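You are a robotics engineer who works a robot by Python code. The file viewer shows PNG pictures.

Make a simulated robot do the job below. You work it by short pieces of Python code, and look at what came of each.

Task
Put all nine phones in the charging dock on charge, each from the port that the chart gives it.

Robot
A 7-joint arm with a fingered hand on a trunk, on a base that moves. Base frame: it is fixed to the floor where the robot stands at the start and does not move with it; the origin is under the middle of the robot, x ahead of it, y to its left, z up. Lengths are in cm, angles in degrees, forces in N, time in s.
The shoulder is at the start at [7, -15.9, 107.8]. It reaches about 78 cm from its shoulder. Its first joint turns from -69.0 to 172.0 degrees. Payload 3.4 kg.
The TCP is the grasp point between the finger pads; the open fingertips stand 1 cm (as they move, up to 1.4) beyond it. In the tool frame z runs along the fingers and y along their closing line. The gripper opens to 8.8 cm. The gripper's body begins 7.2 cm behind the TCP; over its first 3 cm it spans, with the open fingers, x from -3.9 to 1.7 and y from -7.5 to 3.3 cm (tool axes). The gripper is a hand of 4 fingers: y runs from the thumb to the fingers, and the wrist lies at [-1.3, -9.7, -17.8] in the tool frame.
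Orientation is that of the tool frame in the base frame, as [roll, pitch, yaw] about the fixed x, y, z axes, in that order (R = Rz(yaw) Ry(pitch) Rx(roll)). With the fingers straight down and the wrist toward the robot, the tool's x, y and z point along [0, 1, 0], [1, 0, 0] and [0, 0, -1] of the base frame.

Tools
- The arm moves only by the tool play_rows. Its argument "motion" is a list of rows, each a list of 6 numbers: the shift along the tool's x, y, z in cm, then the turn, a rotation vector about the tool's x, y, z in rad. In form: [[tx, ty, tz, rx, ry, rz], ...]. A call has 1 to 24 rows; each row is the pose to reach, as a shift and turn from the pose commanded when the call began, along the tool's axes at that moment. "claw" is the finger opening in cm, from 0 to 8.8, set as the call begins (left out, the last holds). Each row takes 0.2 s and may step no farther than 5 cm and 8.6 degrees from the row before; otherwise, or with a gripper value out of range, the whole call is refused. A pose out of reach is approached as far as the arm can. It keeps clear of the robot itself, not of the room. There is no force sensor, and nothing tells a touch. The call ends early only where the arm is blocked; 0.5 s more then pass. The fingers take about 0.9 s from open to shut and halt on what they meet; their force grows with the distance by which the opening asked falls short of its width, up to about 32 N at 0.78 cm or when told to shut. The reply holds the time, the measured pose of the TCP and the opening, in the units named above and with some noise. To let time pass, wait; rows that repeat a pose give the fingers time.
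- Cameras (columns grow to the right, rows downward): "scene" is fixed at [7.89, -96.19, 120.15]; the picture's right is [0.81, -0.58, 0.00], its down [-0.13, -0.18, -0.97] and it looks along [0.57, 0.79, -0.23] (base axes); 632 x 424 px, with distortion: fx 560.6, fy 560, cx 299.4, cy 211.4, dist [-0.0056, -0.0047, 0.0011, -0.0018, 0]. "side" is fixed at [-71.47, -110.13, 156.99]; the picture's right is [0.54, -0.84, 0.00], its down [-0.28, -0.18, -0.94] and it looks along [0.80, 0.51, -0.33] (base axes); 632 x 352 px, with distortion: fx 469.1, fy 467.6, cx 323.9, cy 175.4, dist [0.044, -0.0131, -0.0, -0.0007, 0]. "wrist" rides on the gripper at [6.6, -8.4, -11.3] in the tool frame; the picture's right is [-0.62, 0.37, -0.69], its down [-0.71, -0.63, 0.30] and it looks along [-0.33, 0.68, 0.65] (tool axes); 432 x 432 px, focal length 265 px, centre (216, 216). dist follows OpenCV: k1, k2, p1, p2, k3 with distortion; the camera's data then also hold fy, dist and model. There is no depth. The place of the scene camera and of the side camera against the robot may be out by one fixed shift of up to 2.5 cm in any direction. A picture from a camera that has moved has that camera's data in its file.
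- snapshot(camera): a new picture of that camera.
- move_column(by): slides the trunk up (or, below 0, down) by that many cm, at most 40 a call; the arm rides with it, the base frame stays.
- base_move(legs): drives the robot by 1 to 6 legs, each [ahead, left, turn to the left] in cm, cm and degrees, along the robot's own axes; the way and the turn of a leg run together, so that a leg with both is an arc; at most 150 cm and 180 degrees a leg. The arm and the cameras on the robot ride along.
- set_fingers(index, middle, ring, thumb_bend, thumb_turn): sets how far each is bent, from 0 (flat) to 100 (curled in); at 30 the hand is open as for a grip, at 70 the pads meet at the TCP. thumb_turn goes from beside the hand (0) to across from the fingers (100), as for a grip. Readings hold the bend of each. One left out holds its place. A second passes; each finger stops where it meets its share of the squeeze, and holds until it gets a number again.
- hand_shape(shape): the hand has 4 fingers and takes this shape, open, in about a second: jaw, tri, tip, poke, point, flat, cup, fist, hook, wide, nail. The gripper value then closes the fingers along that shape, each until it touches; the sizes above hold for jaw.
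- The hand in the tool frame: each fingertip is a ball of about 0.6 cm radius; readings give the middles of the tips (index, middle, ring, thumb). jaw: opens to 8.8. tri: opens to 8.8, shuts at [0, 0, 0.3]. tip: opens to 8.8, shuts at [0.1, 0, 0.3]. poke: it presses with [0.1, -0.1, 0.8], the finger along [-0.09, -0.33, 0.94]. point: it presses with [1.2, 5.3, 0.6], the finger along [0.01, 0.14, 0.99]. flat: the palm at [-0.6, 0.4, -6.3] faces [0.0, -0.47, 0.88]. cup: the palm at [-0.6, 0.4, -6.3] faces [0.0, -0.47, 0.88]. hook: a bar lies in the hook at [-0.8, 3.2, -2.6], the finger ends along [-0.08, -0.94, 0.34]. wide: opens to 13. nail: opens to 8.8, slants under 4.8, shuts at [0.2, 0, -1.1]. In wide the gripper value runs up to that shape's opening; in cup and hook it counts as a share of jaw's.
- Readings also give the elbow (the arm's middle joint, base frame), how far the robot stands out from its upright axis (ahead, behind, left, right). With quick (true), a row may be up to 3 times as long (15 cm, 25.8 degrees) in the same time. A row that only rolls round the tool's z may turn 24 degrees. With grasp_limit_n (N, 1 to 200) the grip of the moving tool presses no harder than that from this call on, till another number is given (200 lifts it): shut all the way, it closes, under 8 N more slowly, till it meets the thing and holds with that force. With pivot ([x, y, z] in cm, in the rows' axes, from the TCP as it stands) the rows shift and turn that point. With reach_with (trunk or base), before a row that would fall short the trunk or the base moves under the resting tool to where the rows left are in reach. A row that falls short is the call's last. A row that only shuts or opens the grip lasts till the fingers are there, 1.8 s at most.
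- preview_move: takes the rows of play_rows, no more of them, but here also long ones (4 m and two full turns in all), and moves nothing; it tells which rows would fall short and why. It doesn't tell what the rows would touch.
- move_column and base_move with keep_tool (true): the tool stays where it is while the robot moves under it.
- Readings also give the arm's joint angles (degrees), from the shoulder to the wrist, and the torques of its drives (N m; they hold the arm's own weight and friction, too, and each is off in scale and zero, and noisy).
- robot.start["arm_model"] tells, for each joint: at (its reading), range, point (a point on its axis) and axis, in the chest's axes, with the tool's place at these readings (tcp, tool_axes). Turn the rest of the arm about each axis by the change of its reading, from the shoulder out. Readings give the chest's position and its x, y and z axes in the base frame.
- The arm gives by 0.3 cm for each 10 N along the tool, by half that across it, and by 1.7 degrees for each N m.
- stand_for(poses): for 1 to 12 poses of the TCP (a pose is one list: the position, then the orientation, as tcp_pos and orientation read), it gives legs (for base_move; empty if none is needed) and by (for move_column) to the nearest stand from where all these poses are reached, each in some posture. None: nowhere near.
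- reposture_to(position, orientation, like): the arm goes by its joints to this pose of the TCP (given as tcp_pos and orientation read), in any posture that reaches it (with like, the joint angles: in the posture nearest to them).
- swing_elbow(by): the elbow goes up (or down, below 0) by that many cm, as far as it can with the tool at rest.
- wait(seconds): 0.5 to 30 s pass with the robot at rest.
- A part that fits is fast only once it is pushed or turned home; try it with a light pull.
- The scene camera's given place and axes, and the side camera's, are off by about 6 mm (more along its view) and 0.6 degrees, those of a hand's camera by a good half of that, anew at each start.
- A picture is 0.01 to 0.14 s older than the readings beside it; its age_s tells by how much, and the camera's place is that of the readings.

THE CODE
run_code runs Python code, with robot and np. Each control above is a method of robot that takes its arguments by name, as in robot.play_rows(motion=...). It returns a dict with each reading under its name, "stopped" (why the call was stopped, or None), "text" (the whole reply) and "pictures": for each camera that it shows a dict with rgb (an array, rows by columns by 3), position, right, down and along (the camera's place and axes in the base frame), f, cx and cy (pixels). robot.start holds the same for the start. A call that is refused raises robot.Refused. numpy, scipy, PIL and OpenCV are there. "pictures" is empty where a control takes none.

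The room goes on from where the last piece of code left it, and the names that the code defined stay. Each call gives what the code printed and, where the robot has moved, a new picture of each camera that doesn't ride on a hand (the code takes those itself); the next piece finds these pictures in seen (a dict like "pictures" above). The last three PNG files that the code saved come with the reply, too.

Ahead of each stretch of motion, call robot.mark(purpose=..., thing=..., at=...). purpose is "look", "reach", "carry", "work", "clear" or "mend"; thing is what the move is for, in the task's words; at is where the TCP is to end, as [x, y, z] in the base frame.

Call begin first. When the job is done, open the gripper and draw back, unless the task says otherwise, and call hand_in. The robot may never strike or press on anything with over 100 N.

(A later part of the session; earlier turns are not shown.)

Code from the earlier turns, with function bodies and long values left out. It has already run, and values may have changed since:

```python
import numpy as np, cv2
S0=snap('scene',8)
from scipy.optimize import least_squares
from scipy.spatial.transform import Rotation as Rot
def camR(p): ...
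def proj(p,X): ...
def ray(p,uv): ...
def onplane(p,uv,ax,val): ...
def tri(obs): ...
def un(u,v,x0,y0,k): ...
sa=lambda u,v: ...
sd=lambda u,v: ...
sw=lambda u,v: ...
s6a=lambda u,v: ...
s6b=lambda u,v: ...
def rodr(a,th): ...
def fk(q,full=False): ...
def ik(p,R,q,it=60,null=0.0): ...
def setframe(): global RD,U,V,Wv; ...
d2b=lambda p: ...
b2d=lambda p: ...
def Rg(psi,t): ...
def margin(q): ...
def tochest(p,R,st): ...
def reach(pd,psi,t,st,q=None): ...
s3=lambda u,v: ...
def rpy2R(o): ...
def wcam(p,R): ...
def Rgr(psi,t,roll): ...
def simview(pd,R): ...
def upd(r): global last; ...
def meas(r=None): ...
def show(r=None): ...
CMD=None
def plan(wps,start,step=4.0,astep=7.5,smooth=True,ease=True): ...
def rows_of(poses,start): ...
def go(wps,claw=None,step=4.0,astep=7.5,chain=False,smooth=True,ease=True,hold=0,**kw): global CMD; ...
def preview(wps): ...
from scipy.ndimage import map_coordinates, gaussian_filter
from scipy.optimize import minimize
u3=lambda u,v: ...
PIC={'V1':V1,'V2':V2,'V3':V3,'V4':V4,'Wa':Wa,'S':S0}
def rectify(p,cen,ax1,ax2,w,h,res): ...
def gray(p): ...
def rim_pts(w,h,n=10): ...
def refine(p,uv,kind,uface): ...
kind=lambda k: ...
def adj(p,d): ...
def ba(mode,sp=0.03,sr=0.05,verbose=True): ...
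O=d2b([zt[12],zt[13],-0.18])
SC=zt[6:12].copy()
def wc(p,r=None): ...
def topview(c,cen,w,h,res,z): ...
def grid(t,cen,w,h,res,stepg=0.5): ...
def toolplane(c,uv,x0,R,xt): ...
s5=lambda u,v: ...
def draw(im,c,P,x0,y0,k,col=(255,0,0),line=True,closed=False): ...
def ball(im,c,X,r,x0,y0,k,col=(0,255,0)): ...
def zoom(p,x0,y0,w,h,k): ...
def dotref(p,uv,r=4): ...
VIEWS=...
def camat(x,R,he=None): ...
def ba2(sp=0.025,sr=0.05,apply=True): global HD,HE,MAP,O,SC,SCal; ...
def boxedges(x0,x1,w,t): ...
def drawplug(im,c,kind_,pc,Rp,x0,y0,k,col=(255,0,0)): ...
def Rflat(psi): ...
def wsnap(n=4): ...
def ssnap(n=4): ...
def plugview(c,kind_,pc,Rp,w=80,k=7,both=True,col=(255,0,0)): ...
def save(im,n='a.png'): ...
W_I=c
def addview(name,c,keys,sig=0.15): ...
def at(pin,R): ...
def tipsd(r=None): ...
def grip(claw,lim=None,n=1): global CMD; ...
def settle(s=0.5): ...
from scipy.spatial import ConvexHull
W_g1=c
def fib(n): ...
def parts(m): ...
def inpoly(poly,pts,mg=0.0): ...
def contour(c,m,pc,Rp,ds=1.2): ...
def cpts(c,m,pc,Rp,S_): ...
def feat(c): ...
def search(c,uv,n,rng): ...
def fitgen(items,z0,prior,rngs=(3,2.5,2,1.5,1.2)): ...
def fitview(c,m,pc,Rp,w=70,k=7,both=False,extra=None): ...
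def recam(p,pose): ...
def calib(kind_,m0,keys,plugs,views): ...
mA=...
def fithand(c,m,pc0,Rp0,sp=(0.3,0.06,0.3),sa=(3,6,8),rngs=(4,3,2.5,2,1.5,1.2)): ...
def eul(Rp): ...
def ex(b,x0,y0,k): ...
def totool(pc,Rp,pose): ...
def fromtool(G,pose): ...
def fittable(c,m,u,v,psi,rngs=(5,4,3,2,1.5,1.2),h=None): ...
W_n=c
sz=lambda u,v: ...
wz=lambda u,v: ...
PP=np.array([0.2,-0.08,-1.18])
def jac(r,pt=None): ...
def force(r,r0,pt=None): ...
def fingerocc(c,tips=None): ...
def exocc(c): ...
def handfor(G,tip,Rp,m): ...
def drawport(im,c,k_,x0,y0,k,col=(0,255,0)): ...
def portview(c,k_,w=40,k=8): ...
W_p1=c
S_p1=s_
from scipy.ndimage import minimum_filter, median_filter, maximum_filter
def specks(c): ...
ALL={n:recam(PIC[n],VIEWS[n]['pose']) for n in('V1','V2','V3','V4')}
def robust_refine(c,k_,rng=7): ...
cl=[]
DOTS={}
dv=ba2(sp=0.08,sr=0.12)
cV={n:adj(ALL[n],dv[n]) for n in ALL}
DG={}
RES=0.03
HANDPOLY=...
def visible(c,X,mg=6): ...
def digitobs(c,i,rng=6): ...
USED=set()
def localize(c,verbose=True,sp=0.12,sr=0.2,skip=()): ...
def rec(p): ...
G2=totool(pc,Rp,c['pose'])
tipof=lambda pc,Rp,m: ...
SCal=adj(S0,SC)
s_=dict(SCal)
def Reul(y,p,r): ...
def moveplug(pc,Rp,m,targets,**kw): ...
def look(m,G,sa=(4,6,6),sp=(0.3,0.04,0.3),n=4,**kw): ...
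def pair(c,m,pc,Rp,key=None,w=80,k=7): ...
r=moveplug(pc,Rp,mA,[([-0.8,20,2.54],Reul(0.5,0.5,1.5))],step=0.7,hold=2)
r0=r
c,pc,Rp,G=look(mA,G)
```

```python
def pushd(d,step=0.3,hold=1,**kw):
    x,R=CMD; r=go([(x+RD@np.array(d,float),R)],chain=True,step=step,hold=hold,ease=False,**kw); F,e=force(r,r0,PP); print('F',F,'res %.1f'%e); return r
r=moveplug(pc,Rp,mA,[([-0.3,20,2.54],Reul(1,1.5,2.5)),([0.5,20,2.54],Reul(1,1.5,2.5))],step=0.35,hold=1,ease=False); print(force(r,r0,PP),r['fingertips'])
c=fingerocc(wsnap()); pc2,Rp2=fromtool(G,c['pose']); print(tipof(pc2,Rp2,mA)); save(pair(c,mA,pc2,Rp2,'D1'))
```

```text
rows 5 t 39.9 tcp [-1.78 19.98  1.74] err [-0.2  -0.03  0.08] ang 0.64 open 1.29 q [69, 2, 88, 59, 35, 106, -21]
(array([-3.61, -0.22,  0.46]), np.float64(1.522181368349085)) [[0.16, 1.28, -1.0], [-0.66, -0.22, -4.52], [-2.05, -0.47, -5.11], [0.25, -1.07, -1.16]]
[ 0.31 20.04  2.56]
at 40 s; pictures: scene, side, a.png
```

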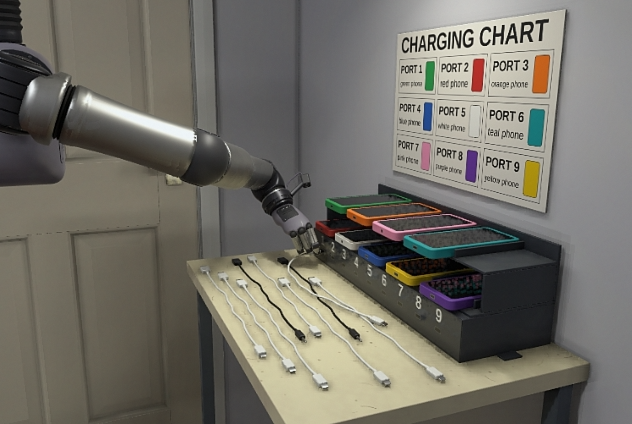

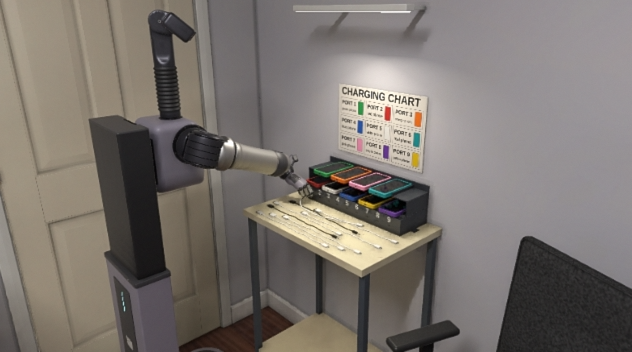

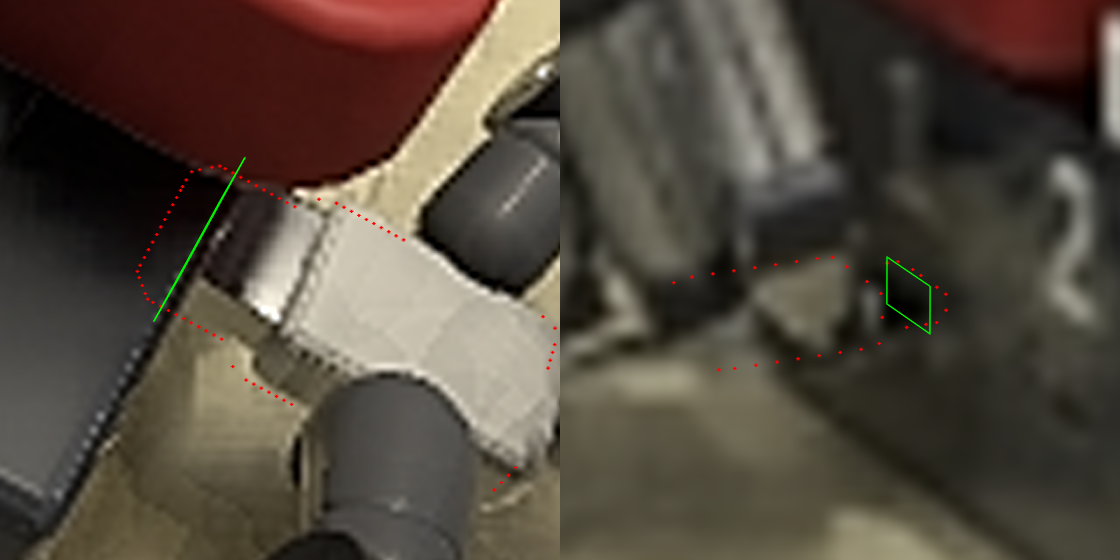

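```python
def faceocc(c,key):
    "hide what lies behind the socket's face"
    X=d2b(MAP[key]); P=np.array([X+a*V+b*U for a,b in((-2,-0.06),(2,-0.06),(2,3),(-2,3))])+0.2*Wv
    c['occ']=c['occ']+[proj(c,P)]; return c
c=faceocc(c,'D1')
pc,Rp=fithand(c,mA,pc2-0.2*U,Rp2,sp=(0.3,0.04,0.3),sa=(4,6,6)); print(tipof(pc,Rp,mA),eul(Rp),totool(pc,Rp,c['pose'])[0])
save(fitview(c,mA,pc,Rp,80,8,True,exocc(c)))
```

```text
fit d [ 0.01 -0.01  0.03 -0.87  3.03 -4.39] sd [0.02 0.04 0.05 2.18 2.31 1.89] rms 0.29
[ 0.11 19.87  2.47] [-3.05 -1.94  1.36] [ 0.12  0.07 -0.82]
at 40 s; pictures: a.png
```

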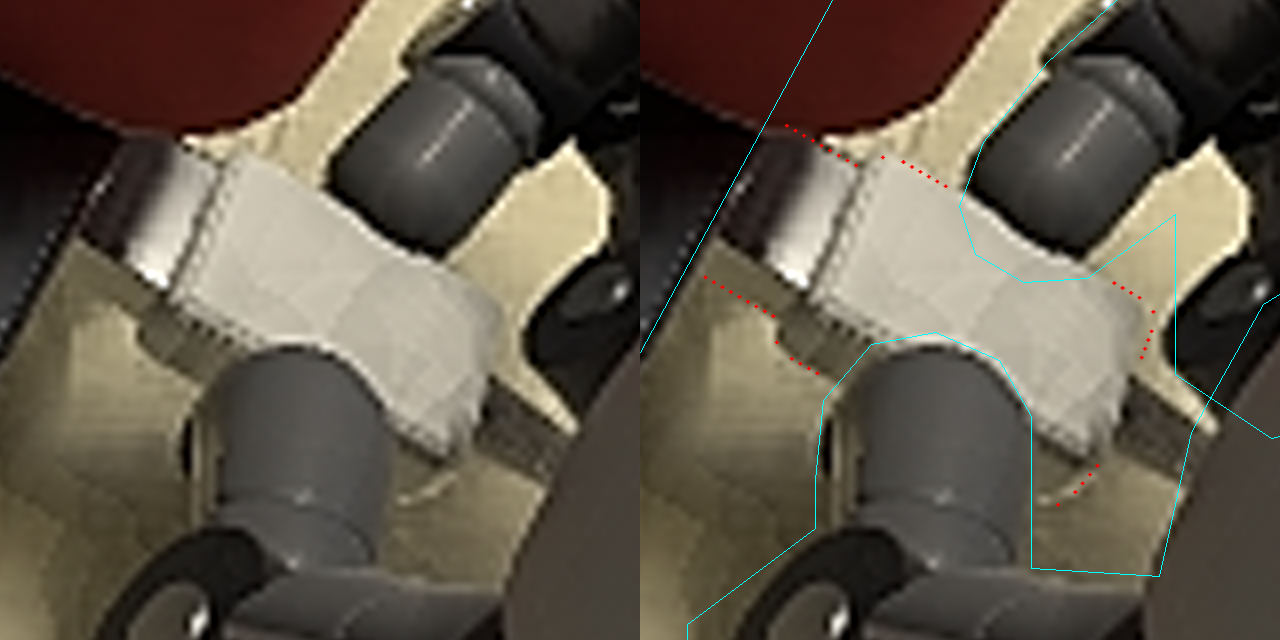

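```python
W_i1=c
t1=grid(topview(cV['WI'],[3,19.2],10,9,0.02,8.0),[3,19.2],10,9,0.02); t2=grid(topview(localize(rec(W_p1)),[3,19.2],10,9,0.02,8.0),[3,19.2],10,9,0.02); t3=grid(topview(c,[3,19.2],10,9,0.02,8.0),[3,19.2],10,9,0.02)
save(np.hstack([t1,t2,t3]),'b.png'); save(zoom(c,0,0,432,432,2))
```

```text
loc shift [-0.06  0.14 -0.08] rot [-0.02 -0.2   0.15] sd [0.05 0.04 0.03] {'D1': 0.4, 'P1': 0.2, 'n1': 0.8, 'n3': 0.7, 'T21': 0.3}
at 40 s; pictures: b.png, a.png
```

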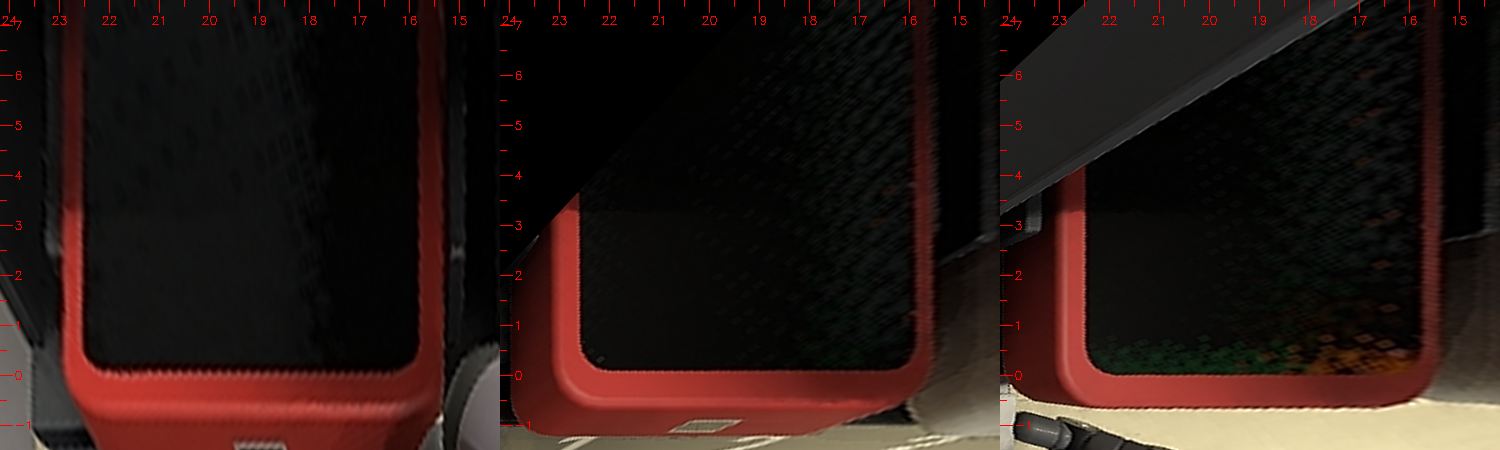

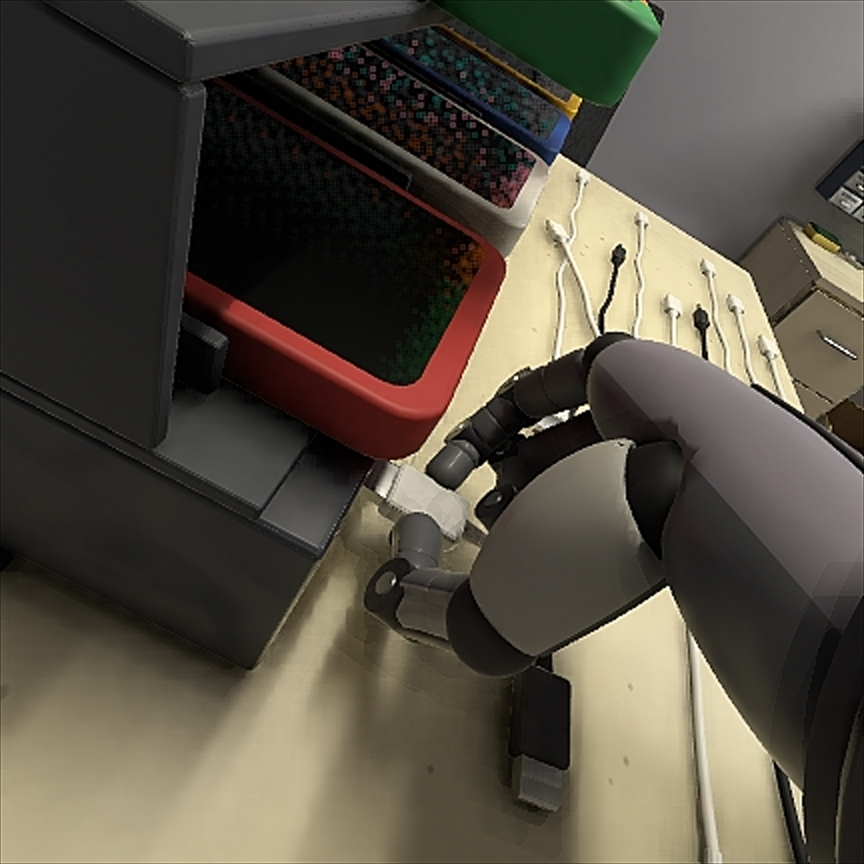

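```python
COL={1:(170,45,40),2:(50,140,70),3:(190,185,165),4:(225,115,45),5:(55,90,160),6:(225,140,165),7:(190,155,30),8:(50,160,150),9:(105,60,135)}
SCR=dict(a=3.35,uf=0.05,r=0.55,z=0.75)
def scrpts(i,s):
    a,uf,r=s['a'],s['uf'],s['r']; P=[];N=[]
    for v in np.linspace(-2.6,2.6,14): P.append((uf,v)); N.append((-1,0))
    for sg in(-1,1):
        for th in np.radians([22,45,68]): n=(-np.cos(th),sg*np.sin(th)); P.append((uf+r+r*n[0],sg*(a-r)+r*n[1])); N.append(n)
        for u in np.linspace(0.9,4.5 if i%2 else 7,10): P.append((u,sg*a)); N.append((0,sg))
    P=np.array(P); N=np.array(N,float); h=MAP['P%d'%i][2]+s['z']
    return np.c_[P[:,0],P[:,1]-4.8*(i-5),np.full(len(P),h)],np.c_[N,np.zeros(len(N))]
def boxes():
    B=[([-0.62,-4.8*(i-5)-3.8,12.1],[15,-4.8*(i-5)+3.8,13.55]) for i in(2,4,6,8)]+[([2.8,-25,11.6],[16,25,12.1]),([2.8,24,6],[16,25,12]),([2.8,-25,6],[16,-24,12])]
    return np.array(B)
def blocked(c,Pd):
    o=b2d(c['position']); d=Pd-o; out=np.zeros(len(Pd),bool)
    for lo,hi in boxes():
        with np.errstate(all='ignore'): t1=(lo-0.1-o)/d; t2=(hi+0.1*np.array([1,1,0])-o)/d
        tn=np.minimum(t1,t2).max(1); tf=np.maximum(t1,t2).min(1); out|=(tn<tf)&(tf>0)&(tn<0.985)
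    return out
def screenobs(c,rng,s=None):
    s=s or SCR; out=[]; a=c['f32']; 
    if 'sq' not in c: c['sq']=[gaussian_filter(a[...,j],0.5) for j in range(3)]
    for i in range(1,10):
        P,N=scrpts(i,s); X=d2b(P); dd=c['position']-X; dist=np.linalg.norm(dd,axis=1)
        ok=(dist<22)&(-dd@c['along']>2.5)&(dd[:,2]/dist>0.25)
        if not ok.any(): continue
        uv=proj(c,X); ok&=(uv>5).all(1)&(uv<426).all(1)
        if i%2: ok&=~blocked(c,P)
        ok&=~inpoly(HANDPOLY,uv,3)
        if not ok.any(): continue
        idx=np.nonzero(ok)[0]; X=X[idx]; uv=uv[idx]; Nb=N[idx]@RD.T; tg=proj(c,X+0.05*np.cross(Wv,Nb))-uv; tg/=np.linalg.norm(tg,axis=1)[:,None]
        n=np.c_[tg[:,1],-tg[:,0]]; w_=((proj(c,X+0.4*Nb)-uv)*n).sum(1); n*=np.sign(w_)[:,None]
        col=np.array(COL[i],float); col/=np.linalg.norm(col); ts=np.arange(-rng-2,rng+2.01,0.25)
        I=np.stack([np.mean([map_coordinates(f,[(uv[:,None]+ts[None,:,None]*n[:,None]+o*tg[:,None])[...,j] for j in(1,0)],order=1,mode='nearest') for o in(-2,-1,0,1,2)],0) for f in c['sq']],-1)
        par=I@col; perp=np.linalg.norm(I-par[...,None]*col,axis=-1); sc=par-2*perp
        g=sc[:,4:]-sc[:,:-4]; tt=ts[2:-2]; g[:,np.abs(tt)>rng]=-1e3; j=g.argmax(1); ar=np.arange(len(j))
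        good=(g[ar,j]>12)&(np.abs(tt[j])<rng-0.2)&(perp[ar,np.minimum(j+8,len(ts)-1)]<0.22*par[ar,np.minimum(j+8,len(ts)-1)])&(np.abs(w_)>1.8)
        A,B,D=g[ar,j-1],g[ar,j],g[ar,j+1]; t=tt[j]+np.clip(0.5*(A-D)/np.minimum(A-2*B+D,-1e-6),-1,1)*0.25
        for q in np.nonzero(good)[0]: out.append((i,idx[q],uv[q]+t[q]*n[q],n[q]))
    return out
def scrres(c,ob,s=None):
    if not ob: return np.zeros(0)
    PP_={i:d2b(scrpts(i,s or SCR)[0]) for i in set(o[0] for o in ob)}
    return ((proj(c,np.array([PP_[o[0]][o[1]] for o in ob]))-np.array([o[2] for o in ob]))*np.array([o[3] for o in ob])).sum(1)
cs=[cV[n] for n in('V2','V3','V4','WI','Wn','Wg')]+[localize(rec(W_p1),False)]
for rng in(4,2):
    obs=[screenobs(k,rng) for k in cs]
    f=lambda z:np.concatenate([scrres(k,o,dict(zip(SCR,z))) for k,o in zip(cs,obs)])
    s=least_squares(f,list(SCR.values()),loss='cauchy',f_scale=0.5); SCR=dict(zip(SCR,s.x.tolist())); print(SCR,[len(o) for o in obs],[round(float(np.median(np.abs(scrres(k,o)))),2) for k,o in zip(cs,obs)])
def localize(c,verbose=True,sp=0.12,sr=0.2,skip=()):
    c0_=c; d=np.zeros(6); sk=specks(c); c0_['sq']=[gaussian_filter(c['f32'][...,j],0.5) for j in range(3)]
    for rng in(7,3,2):
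        c=adj(c0_,d); ob=[]
        for k_ in MAP:
            if k_[0] in 'DP' and k_ not in USED and k_ not in skip:
                X=d2b(MAP[k_]); dd=c['position']-X; dist=np.linalg.norm(dd)
                if visible(c,X) and dist<26 and -dd@U/dist>0.12 and kind(k_)!='R':
                    uv,s=robust_refine(c,k_,rng)
                    if s>0.04: ob.append((k_,X,uv,0.25))
        for i in DG:
            X=d2b(DG[i][0]); dd=c['position']-X
            if np.linalg.norm(dd)<26 and -dd@U>1.5:
                uv=digitobs(c,i,rng)
                if uv is not None: ob.append(('n%d'%i,X,uv,0.5))
        for uv,_ in sk:
            X=b2d(onplane(c,uv,2,O[2]))[:2]; k_=min(DOTS,key=lambda k:np.linalg.norm(DOTS[k]-X))
            if np.linalg.norm(DOTS[k_]-X)<(0.45 if rng>3 else 0.2): ob.append((k_,d2b(np.r_[DOTS[k_],0]),uv,0.4))
        so=screenobs(c,rng)
        Xs=np.array([o[1] for o in ob]).reshape(-1,3); UV=np.array([o[2] for o in ob]).reshape(-1,2); sg=np.array([o[3] for o in ob])[:,None]
        def res(d):
            cc=adj(c0_,d); return np.r_[((proj(cc,Xs)-UV)/sg).ravel() if ob else [],scrres(cc,so)/0.9,d[:3]/sp,d[3:]/sr]
        s=least_squares(res,d,loss='soft_l1' if rng>3 else 'cauchy',f_scale=1.5); d=s.x
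    c=adj(c0_,d); C=np.linalg.inv(s.jac.T@s.jac); c['d']=d
    c1=camat(np.zeros(3),np.eye(3)); R=camR(c).T@camR(c1); c['pose_read']=c0_['pose']; c['pose']=(c['position']-R@c1['position'],R)
    if verbose: print('loc: tcp shift',(c['pose'][0]-c0_['pose'][0])@RD,'rot',d[3:],'sd',np.sqrt(np.diag(C))[:3],{o[0]:round(float(np.linalg.norm(e)),1) for o,e in zip(ob,proj(c,Xs)-UV)} if ob else '','edges',len(so),'%.2f'%np.median(np.abs(scrres(c,so))) if so else '')
    return c
_=localize(rec(W_p1))
c=faceocc(fingerocc(localize(rec(W_i1))),'D1'); pc,Rp=fithand(c,mA,*fromtool((np.array([0.12,0.03,-0.8]),G[1]),c['pose']),sp=(0.3,0.04,0.3),sa=(4,6,6)); print(tipof(pc,Rp,mA),eul(Rp),totool(pc,Rp,c['pose'])[0])
```

```text
{'a': 3.3627901551953907, 'uf': 0.13276467093198027, 'r': 0.6408895461647426, 'z': 0.7010825012940087} [13, 5, 15, 48, 33, 58, 61] [0.05, 0.03, 0.1, 0.21, 0.24, 0.22, 0.12]
{'a': 3.3643893108561325, 'uf': 0.13278341580356878, 'r': 0.6284236478385701, 'z': 0.7013544955799299} [11, 1, 14, 48, 32, 58, 60] [0.07, 0.02, 0.07, 0.23, 0.26, 0.25, 0.11]
loc: tcp shift [-0.11  0.12 -0.06] rot [-0.09 -0.17  0.13] sd [0.04 0.02 0.02] {'D1': 0.2, 'P1': 0.1, 'n1': 1.1, 'n3': 1.0, 'T21': 0.5} edges 60 0.11
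loc: tcp shift [ 0.08  0.01 -0.04] rot [ 0.01 -0.14  0.26] sd [0.04 0.02 0.02] {'T24': 0.2, 'T23': 0.1, 'T22': 0.1} edges 54 0.09
fit d [-0.01  0.01  0.07 -1.66  4.3  -5.68] sd [0.02 0.04 0.05 2.35 2.2  1.71] rms 0.34
[ 0.18 19.88  2.43] [-4.24 -3.49  0.44] [ 0.13  0.03 -0.87]
at 40 s; pictures: none, as the robot has not moved
```

```python
r=pushd([-0.2,0.1,0.07],step=0.3,hold=1)
r=grip(0,12); print(force(r,r0,PP))
G=totool(pc,Rp,c['pose'])
def look(m,G,key=None,sa=(4,6,6),sp=(0.3,0.04,0.3),n=4,**kw):
    c=fingerocc(localize(wsnap(n),**kw))
    if key: c=faceocc(c,key)
    pc,Rp=fithand(c,m,*fromtool(G,c['pose']),sp=sp,sa=sa); G2=totool(pc,Rp,c['pose'])
    print('tip',tipof(pc,Rp,m),'ypr',eul(Rp),'inhand',G2[0]); return c,pc,Rp,G2
c,pc,Rp,G=look(mA,G,'D1'); save(pair(c,mA,pc,Rp,'D1'))
```

```text
rows 2 t 40.8 tcp [-1.83 20.03  1.74] err [-0.05 -0.08  0.01] ang 0.64 open 1.38 q [69, 2, 88, 60, 35, 106, -20]
F [-0.21 -0.29 -0.12] res 1.7
grip t 41.5 None open 1.28 tips [0.16, 1.28, -1.0] [0.34, -1.16, -1.2] dock [[-2.18, 18.85, 2.81], [-1.91, 21.29, 2.89]]
(array([-0.59,  0.15,  0.38]), np.float64(1.9035084741071049))
loc: tcp shift [ 0.02  0.01 -0.01] rot [-0.07 -0.18  0.3 ] sd [0.04 0.03 0.02] {'T24': 0.2, 'T23': 0.1, 'T22': 0.1} edges 55 0.13
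fit d [ 0.19 -0.01 -0.03  0.35 -4.3   2.  ] sd [0.02 0.04 0.06 2.13 2.99 2.66] rms 0.27
tip [ 0.25 19.99  2.57] ypr [-2.26  0.8   0.75] inhand [ 0.28  0.04 -0.76]
at 42 s; pictures: scene, side, a.png
```

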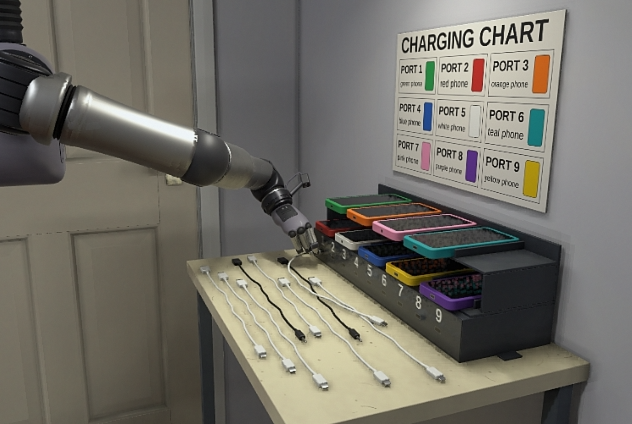

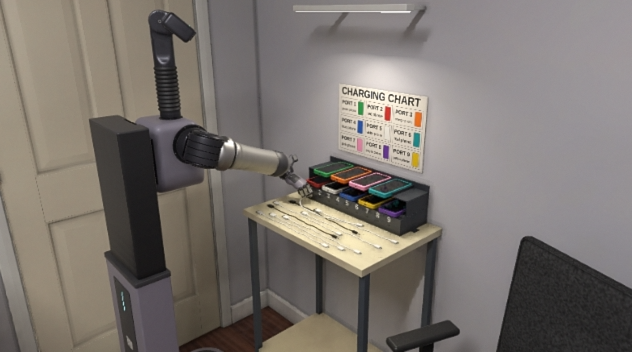

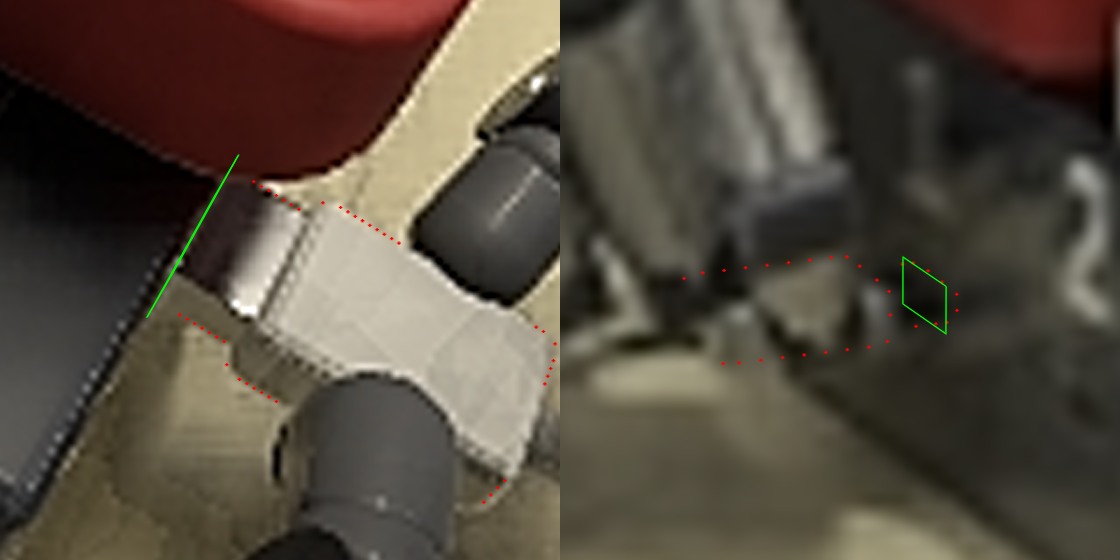

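```python
r=pushd([0.9,0,0],step=0.25,hold=1); print(r['fingertips'])
c,pc,Rp,G1=look(mA,(G[0]-np.array([0.15,0,0.07]),G[1]),'D1'); save(pair(c,mA,pc,Rp,'D1'))
```

```text
rows 5 t 42.9 tcp [-1.14 20.13  1.88] err [-0.26  0.02  0.15] ang 0.57 open 1.29 q [69, 0, 88, 56, 36, 105, -22]
F [-7.43 -0.46  0.71] res 2.2
[[0.16, 1.28, -1.0], [-0.79, -0.26, -4.89], [-2.07, -0.4, -5.57], [0.23, -1.06, -1.27]]
loc: tcp shift [-0.08 -0.04 -0.09] rot [-0.03 -0.16  0.31] sd [0.04 0.03 0.02] {'T24': 0.2, 'T23': 0.1, 'T22': 0.1} edges 52 0.09
fit d [-0.03 -0.01  0.06  7.97 10.77 -5.41] sd [0.01 0.04 0.05 2.66 1.76 1.45] rms 0.30
tip [ 0.61 19.87  2.29] ypr [ -6.88 -10.38   8.43] inhand [ 0.13  0.05 -0.89]
at 43 s; pictures: scene, side, a.png
```

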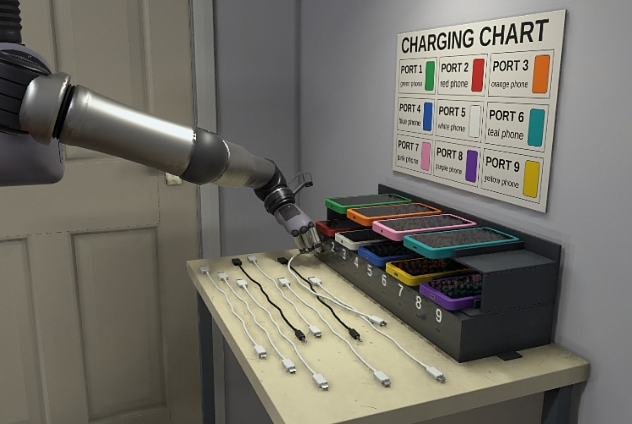

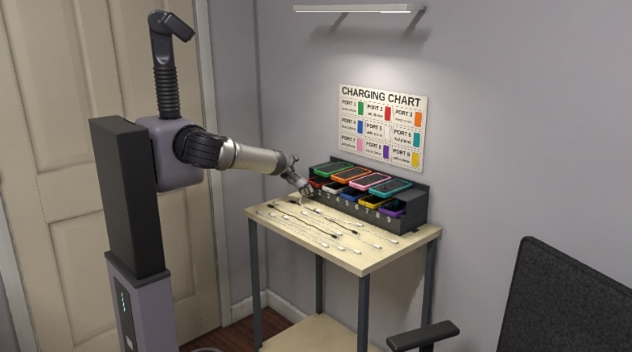

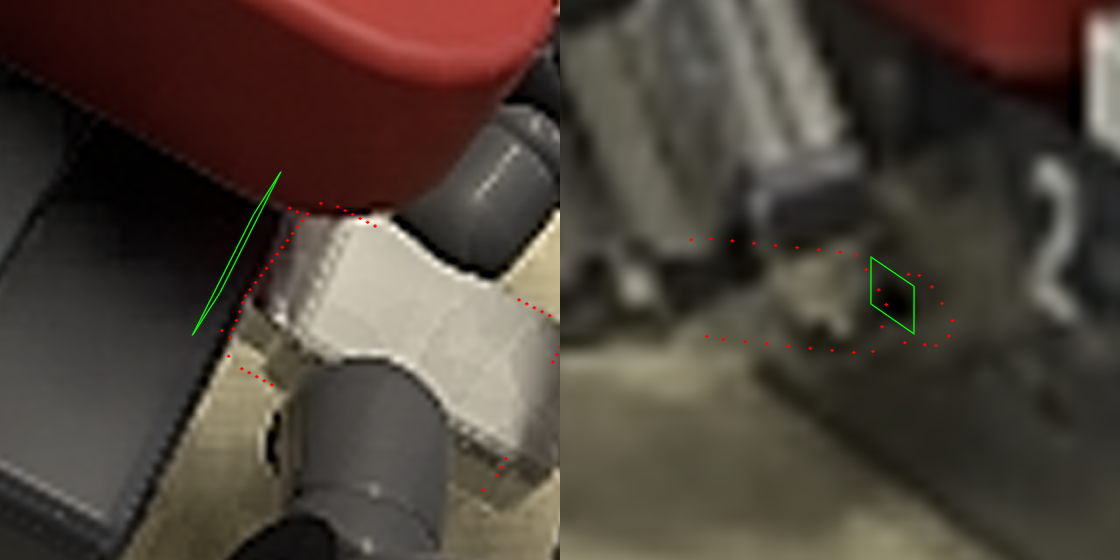

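```python
W_i2=c
c['occ'].append(proj(c,d2b([[-0.05,16,5.95],[-0.05,26,5.95],[3,26,5.95],[3,16,5.95]]))); c['occ'].append(proj(c,d2b([[-0.7,15,6.5],[-0.7,22.3,6.5],[0,23.05,6.5],[5,23.05,6.5],[5,15,6.5]])))
pc,Rp=fithand(c,mA,d2b([-1.8,20,2.6]),Reul(-2,-2,0),sp=(0.3,0.05,0.2),sa=(3,6,5)); print(tipof(pc,Rp,mA),eul(Rp),totool(pc,Rp,c['pose'])[0])
save(fitview(c,mA,pc,Rp,70,9,True,exocc(c)))
def en(a,g=2): return np.clip((a.astype(float)-a.mean())*g+120,0,255).astype(np.uint8)
uv=proj(cV['WI'],d2b(MAP['D1']))[0]; uv2=proj(cV['Wg'],d2b(MAP['D1']))[0]
save(np.hstack([zoom(W_p1,232,168,36,36,11),zoom(W_n,272,330,36,36,11),en(zoom(W_I,uv[0]-15,uv[1]-15,30,30,13.2),4),en(zoom(W_g1,uv2[0]-15,uv2[1]-15,30,30,13.2),4)]),'b.png')
```

```text
fit d [ 0.03 -0.   -0.06  0.71 -1.61  1.03] sd [0.03 0.05 0.07 2.68 4.17 3.71] rms 0.11
[ 0.34 19.96  2.53] [-0.98 -0.39  0.73] [-0.21  0.18 -0.89]
at 43 s; pictures: a.png, b.png
```

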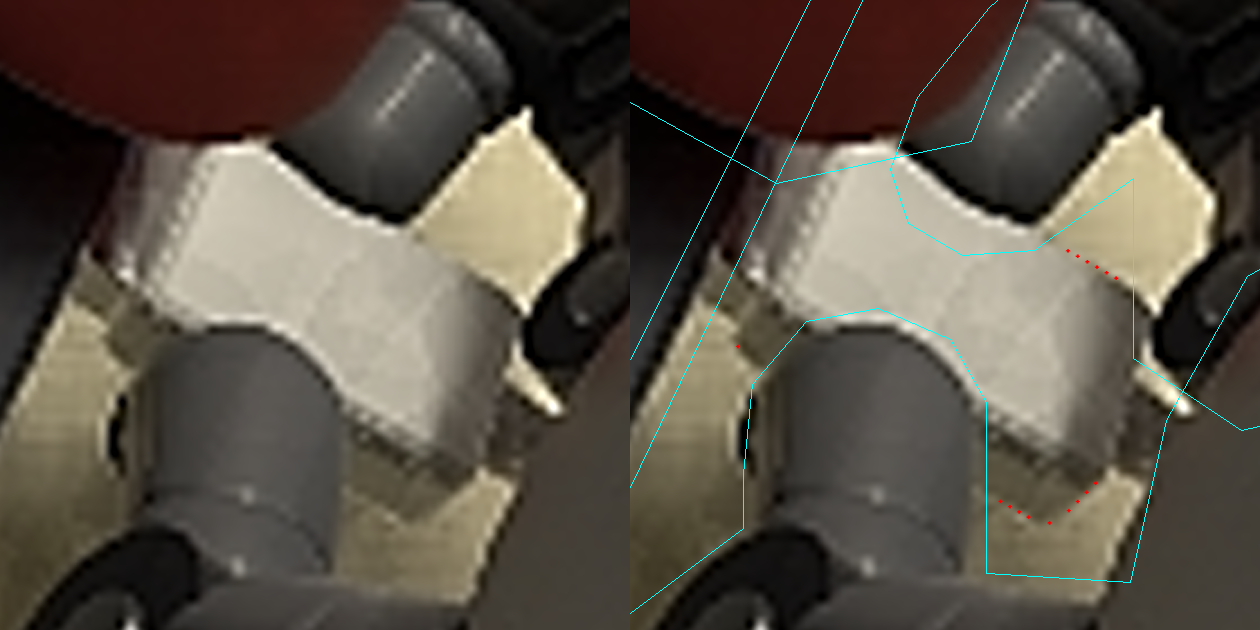

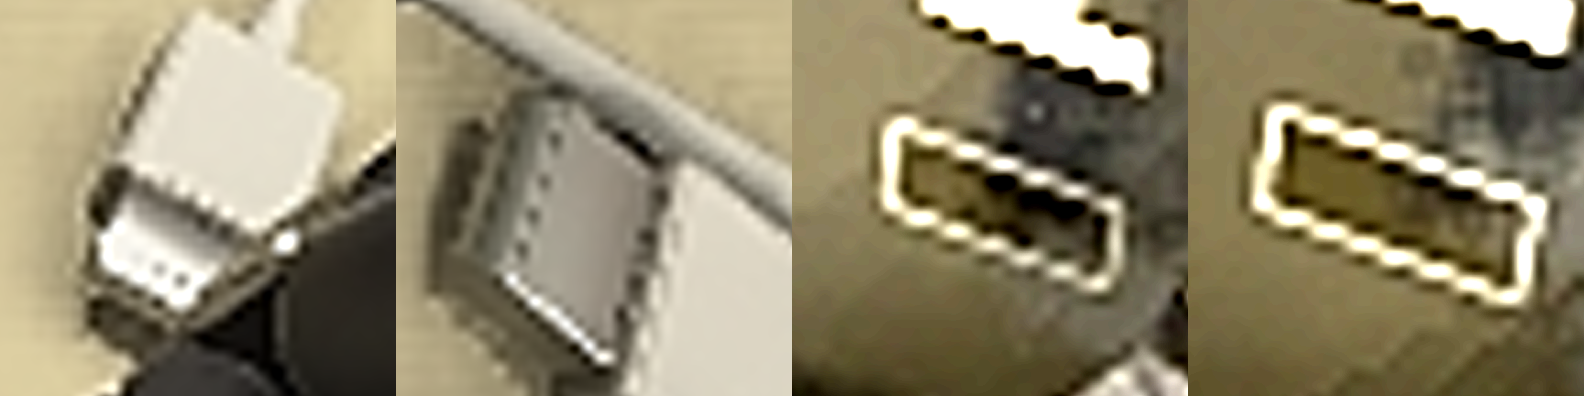

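```python
def dockocc(c,key):
    "what the dock's top edge and the phones above hide of a plug"
    h=MAP[key][2]; v=MAP[key][1]
    if key[0]=='D': c['occ'].append(proj(c,d2b([[-0.05,v-4,5.95],[-0.05,v+6,5.95],[3,v+6,5.95],[3,v-4,5.95]])))
    for i in range(1,10):
        P=MAP['P%d'%i]
        if P[2]>h+1 and -5<P[1]-v<13:
            q=np.array([[u,P[1]+s*w,P[2]+z] for s in(-1,1) for u,w in((-0.65,3.0),(-0.35,3.6),(0.3,3.85),(4,3.85)) for z in(-0.75,0.7)]); X=d2b(q)
            if ((X-c['position'])@c['along']>0.5).all(): uv=proj(c,X); c['occ'].append(uv[ConvexHull(uv).vertices])
    return c
def lookin(m,key,depth,n=4):
    "plug known to sit in the socket: fit its depth"
    c=dockocc(faceocc(fingerocc(localize(wsnap(n))),key),key); P=MAP[key]; best=None
    for d in np.atleast_1d(depth):
        pc0=d2b(P+[d-m['l']-m['L']/2,0,0]); piv=d2b(P)
        def items(z):
            dR=Rot.from_rotvec(np.radians(z[3:])@RD.T).as_matrix(); return [(c,m,piv+dR@(pc0-piv)+RD@z[:3],dR@RD)]
        z,sd_,rms,dat=fitgen(items,np.zeros(6),lambda z:np.r_[z[:3]/np.array([0.3,0.06,0.06]),z[3:]/4],(3,2.5,2,1.5,1.2))
        _,_,pc,Rp=items(z)[0]; S_,tg,w=dat[0]; e=((cpts(c,m,pc,Rp,S_)-tg)*S_[:,4:6]).sum(1); sc=(w*np.exp(-(e/0.5)**2)).sum()/(len(w)+5)
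        if best is None or sc>best[0]: best=(sc,pc,Rp)
    sc,pc,Rp=best; G2=totool(pc,Rp,c['pose']); print('depth %.2f'%(tipof(pc,Rp,m)[0]-P[0]),'tip',tipof(pc,Rp,m),'ypr',eul(Rp),'inhand',G2[0],'score %.2f'%sc); return c,pc,Rp,G2
r=pushd([-0.45,0,-0.05],step=0.3,hold=0)
r=grip(0,25); print(force(r,r0,PP))
c,pc,Rp,G=lookin(mA,'D1',[0.2,0.4]); i1=fitview(c,mA,pc,Rp,70,8)
r=pushd([0.8,0,-0.05],step=0.25,hold=1); print(r['fingertips'])
c,pc,Rp,G=lookin(mA,'D1',[0.3,0.6,0.9]); save(np.hstack([i1,pair(c,mA,pc,Rp,'D1')]))
```

```text
rows 2 t 43.7 tcp [-1.39 20.03  1.87] err [-0.06 -0.08  0.19] ang 0.64 open 1.27 q [69, 1, 88, 58, 36, 105, -21]
F [-0.14  1.16  2.04] res 1.1
grip t 44.4 None open 1.29 tips [0.16, 1.28, -1.0] [0.26, -1.23, -1.21] dock [[-1.74, 18.84, 2.91], [-1.55, 21.35, 2.96]]
(array([0.2 , 0.9 , 0.91]), np.float64(1.3619140663936753))
loc: tcp shift [ 0.05  0.05 -0.12] rot [ 0.   -0.15  0.27] sd [0.04 0.03 0.02] {'T24': 0.2, 'T23': 0.1, 'T22': 0.1} edges 53 0.11
depth 0.34 tip [ 0.34 20.    2.54] ypr [0.39 3.53 1.19] inhand [-0.11  0.17 -0.79] score 0.50
rows 5 t 45.7 tcp [-0.92 20.02  1.77] err [-0.39 -0.09  0.14] ang 0.66 open 1.26 q [69, 0, 88, 55, 36, 104, -22]
F [-8.96  0.31  1.32] res 1.9
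[[0.16, 1.28, -1.0], [-0.69, -0.11, -4.92], [-2.08, -0.41, -5.49], [-0.05, -1.08, -1.23]]
loc: tcp shift [ 0.02  0.05 -0.04] rot [ 0.01 -0.14  0.22] sd [0.04 0.03 0.02] {'T24': 0.2, 'T23': 0.1, 'T22': 0.0} edges 49 0.08
depth 0.46 tip [ 0.46 20.    2.56] ypr [0.54 2.03 1.87] inhand [-0.38  0.2  -0.98] score 0.45
at 46 s; pictures: scene, side, a.png
```

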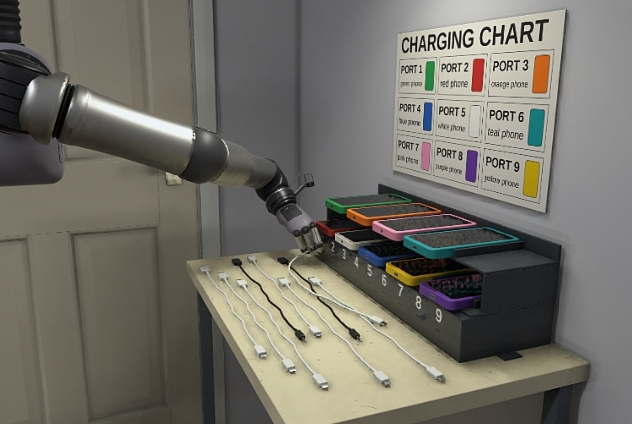

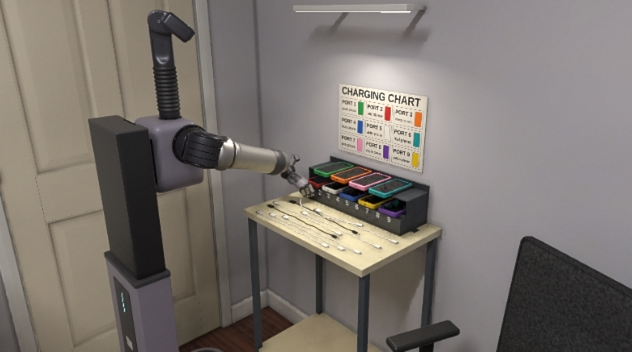

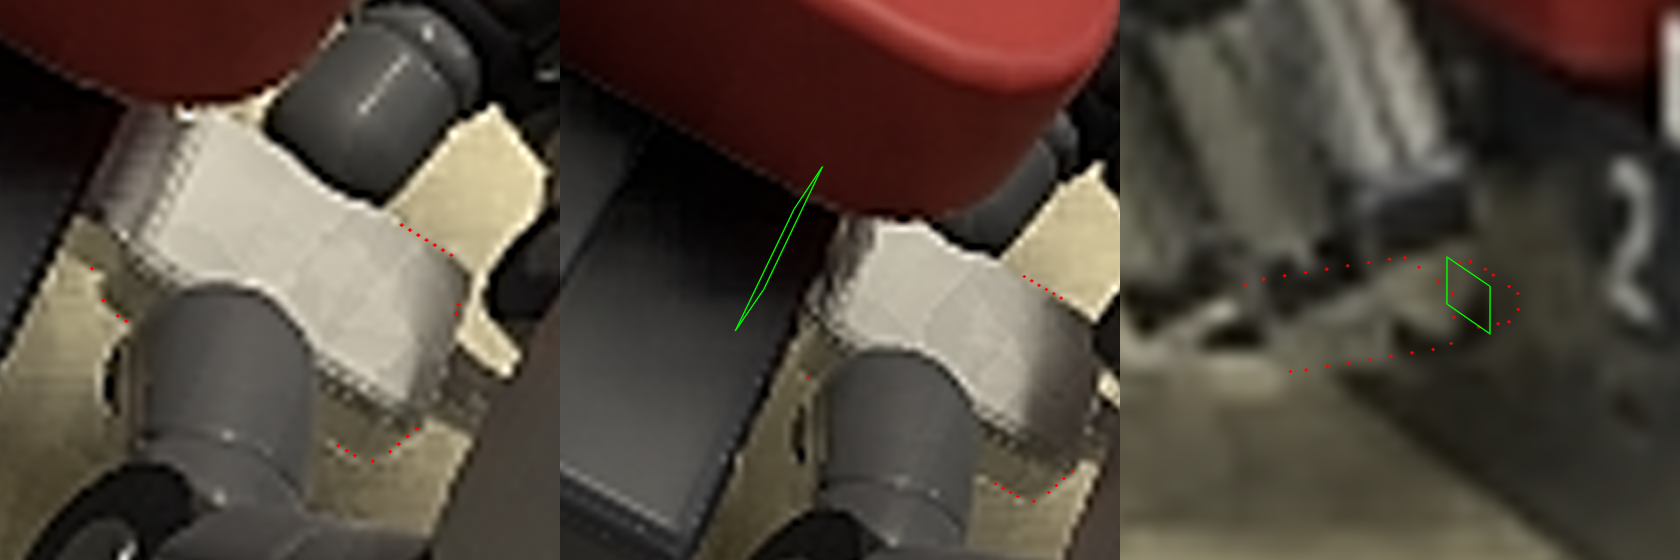

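```python
def pinchcmd(): x,R=CMD; return b2d(x+R@PP)
print(pinchcmd())
x,R=CMD; p=pinchcmd()
r=go([at([p[0]-0.5,p[1],p[2]],R),at([-3.6,20.05,2.58],R)],claw=2.0,step=0.8,chain=True,hold=0)
r=grip(0.6,25); r0=r
c,pc,Rp,G=lookin(mA,'D1',[0.3,0.5]); i1=fitview(c,mA,pc,Rp,80,7)
r=pushd([1.5,0,0],step=0.3,hold=1); print(r['fingertips'],tipsd())
c,pc,Rp,G=lookin(mA,'D1',[0.5,0.7,0.9]); save(np.hstack([i1,pair(c,mA,pc,Rp,'D1')]))
```

```text
[-0.81 20.29  2.79]
rows 4 t 47.1 tcp [-3.34 19.87  1.55] err [-0.02 -0.    0.12] ang 0.73 open 2.0 q [68, 4, 88, 65, 36, 108, -18]
grip t 48.5 None open 0.56 tips [0.37, 0.82, -1.1] [0.22, -0.88, -1.29] dock [[-3.5, 19.15, 2.78], [-3.59, 20.87, 2.78]]
loc: tcp shift [ 0.01 -0.01 -0.06] rot [-0.07 -0.27  0.15] sd [0.05 0.02 0.04] {'T24': 0.4} edges 62 0.10
depth 0.45 tip [ 0.45 20.04  2.58] ypr [ 1.8   6.1  -0.93] inhand [ 1.87 -0.16 -0.12] score 0.70
rows 6 t 50.2 tcp [-2.74 19.78  1.59] err [-0.92 -0.09  0.16] ang 0.71 open 0.71 q [69, 2, 87, 61, 36, 106, -20]
F [-17.    -1.78  -2.  ] res 1.8
[[0.27, 0.99, -1.05], [-0.67, -0.3, -3.95], [-2.13, -0.68, -4.61], [0.1, -0.89, -1.23]] [[-2.98 18.89  2.73]
 [-3.06 20.78  2.69]]
loc: tcp shift [ 0.14  0.07 -0.08] rot [-0.02 -0.17  0.17] sd [0.04 0.02 0.02] {'T24': 0.2, 'T23': 0.2, 'T22': 0.2} edges 61 0.12
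depth 0.94 tip [ 0.94 20.    2.57] ypr [-0.94  3.06  0.46] inhand [ 1.68 -0.22 -0.33] score 0.65
at 50 s; pictures: scene, side, a.png
```

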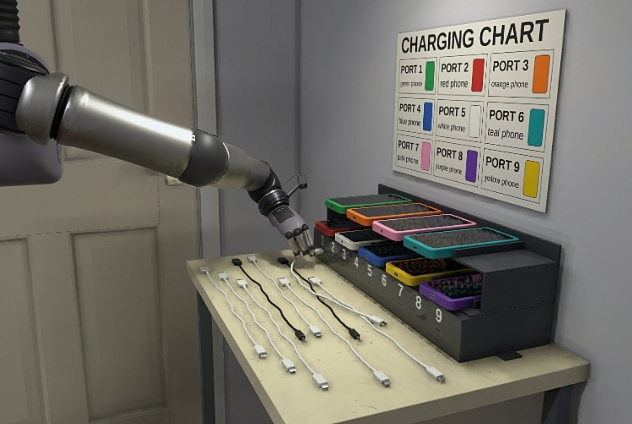

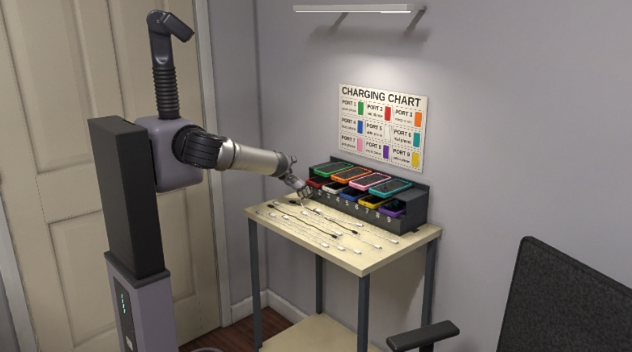

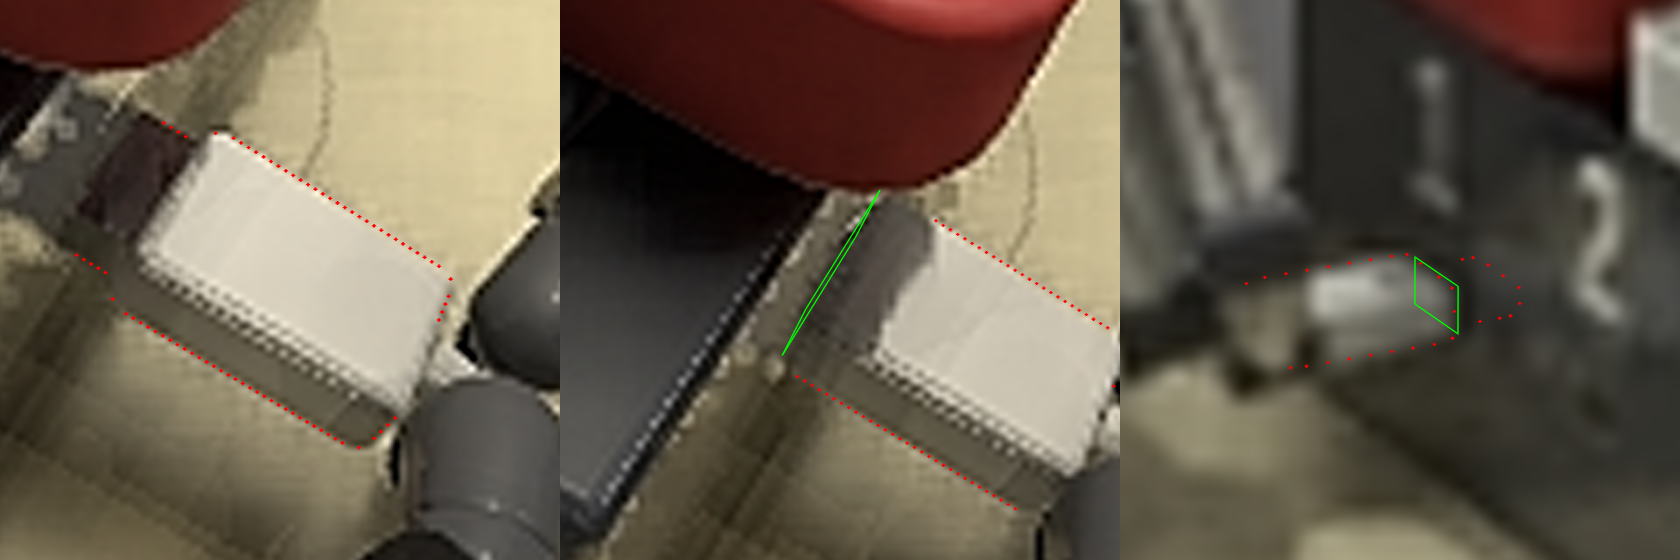

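```python
r=pushd([-0.9,0,0],step=0.45,hold=0)
r=grip(0,5)
r=pushd([-0.35,0,0],step=0.2,hold=1)
c,pc,Rp,G=lookin(mA,'D1',[0.7,0.9]); USED.add('D1')
s_=ssnap(6); save(zoom(s_,190,160,280,240,4)); save(zoom(c,0,0,432,432,2),'b.png')
```

```text
rows 2 t 51.0 tcp [-2.92 19.85  1.57] err [-0.2  -0.03  0.14] ang 0.74 open 0.67 q [69, 4, 87, 64, 36, 107, -18]
F [-4.22 -0.07 -0.39] res 1.5
grip t 52.2 None open 0.05 tips [0.3, 0.43, -1.02] [0.12, -0.8, -1.07] dock [[-2.94, 19.58, 2.68], [-3.03, 20.82, 2.57]]
rows 3 t 53.4 tcp [-3.   19.95  1.51] err [0.07 0.08 0.08] ang 0.57 open 0.04 q [68, 4, 87, 64, 36, 108, -18]
F [ 3.57 -0.49 -0.35] res 1.1
loc: tcp shift [-0.   -0.09 -0.08] rot [-0.11 -0.23  0.32] sd [0.04 0.02 0.02] {'T24': 0.2, 'T23': 0.2} edges 61 0.10
depth 0.95 tip [ 0.95 20.04  2.6 ] ypr [ 0.49  5.   -0.61] inhand [ 2.08 -0.22 -0.2 ] score 0.70
at 53 s; pictures: scene, side, a.png, b.png
```

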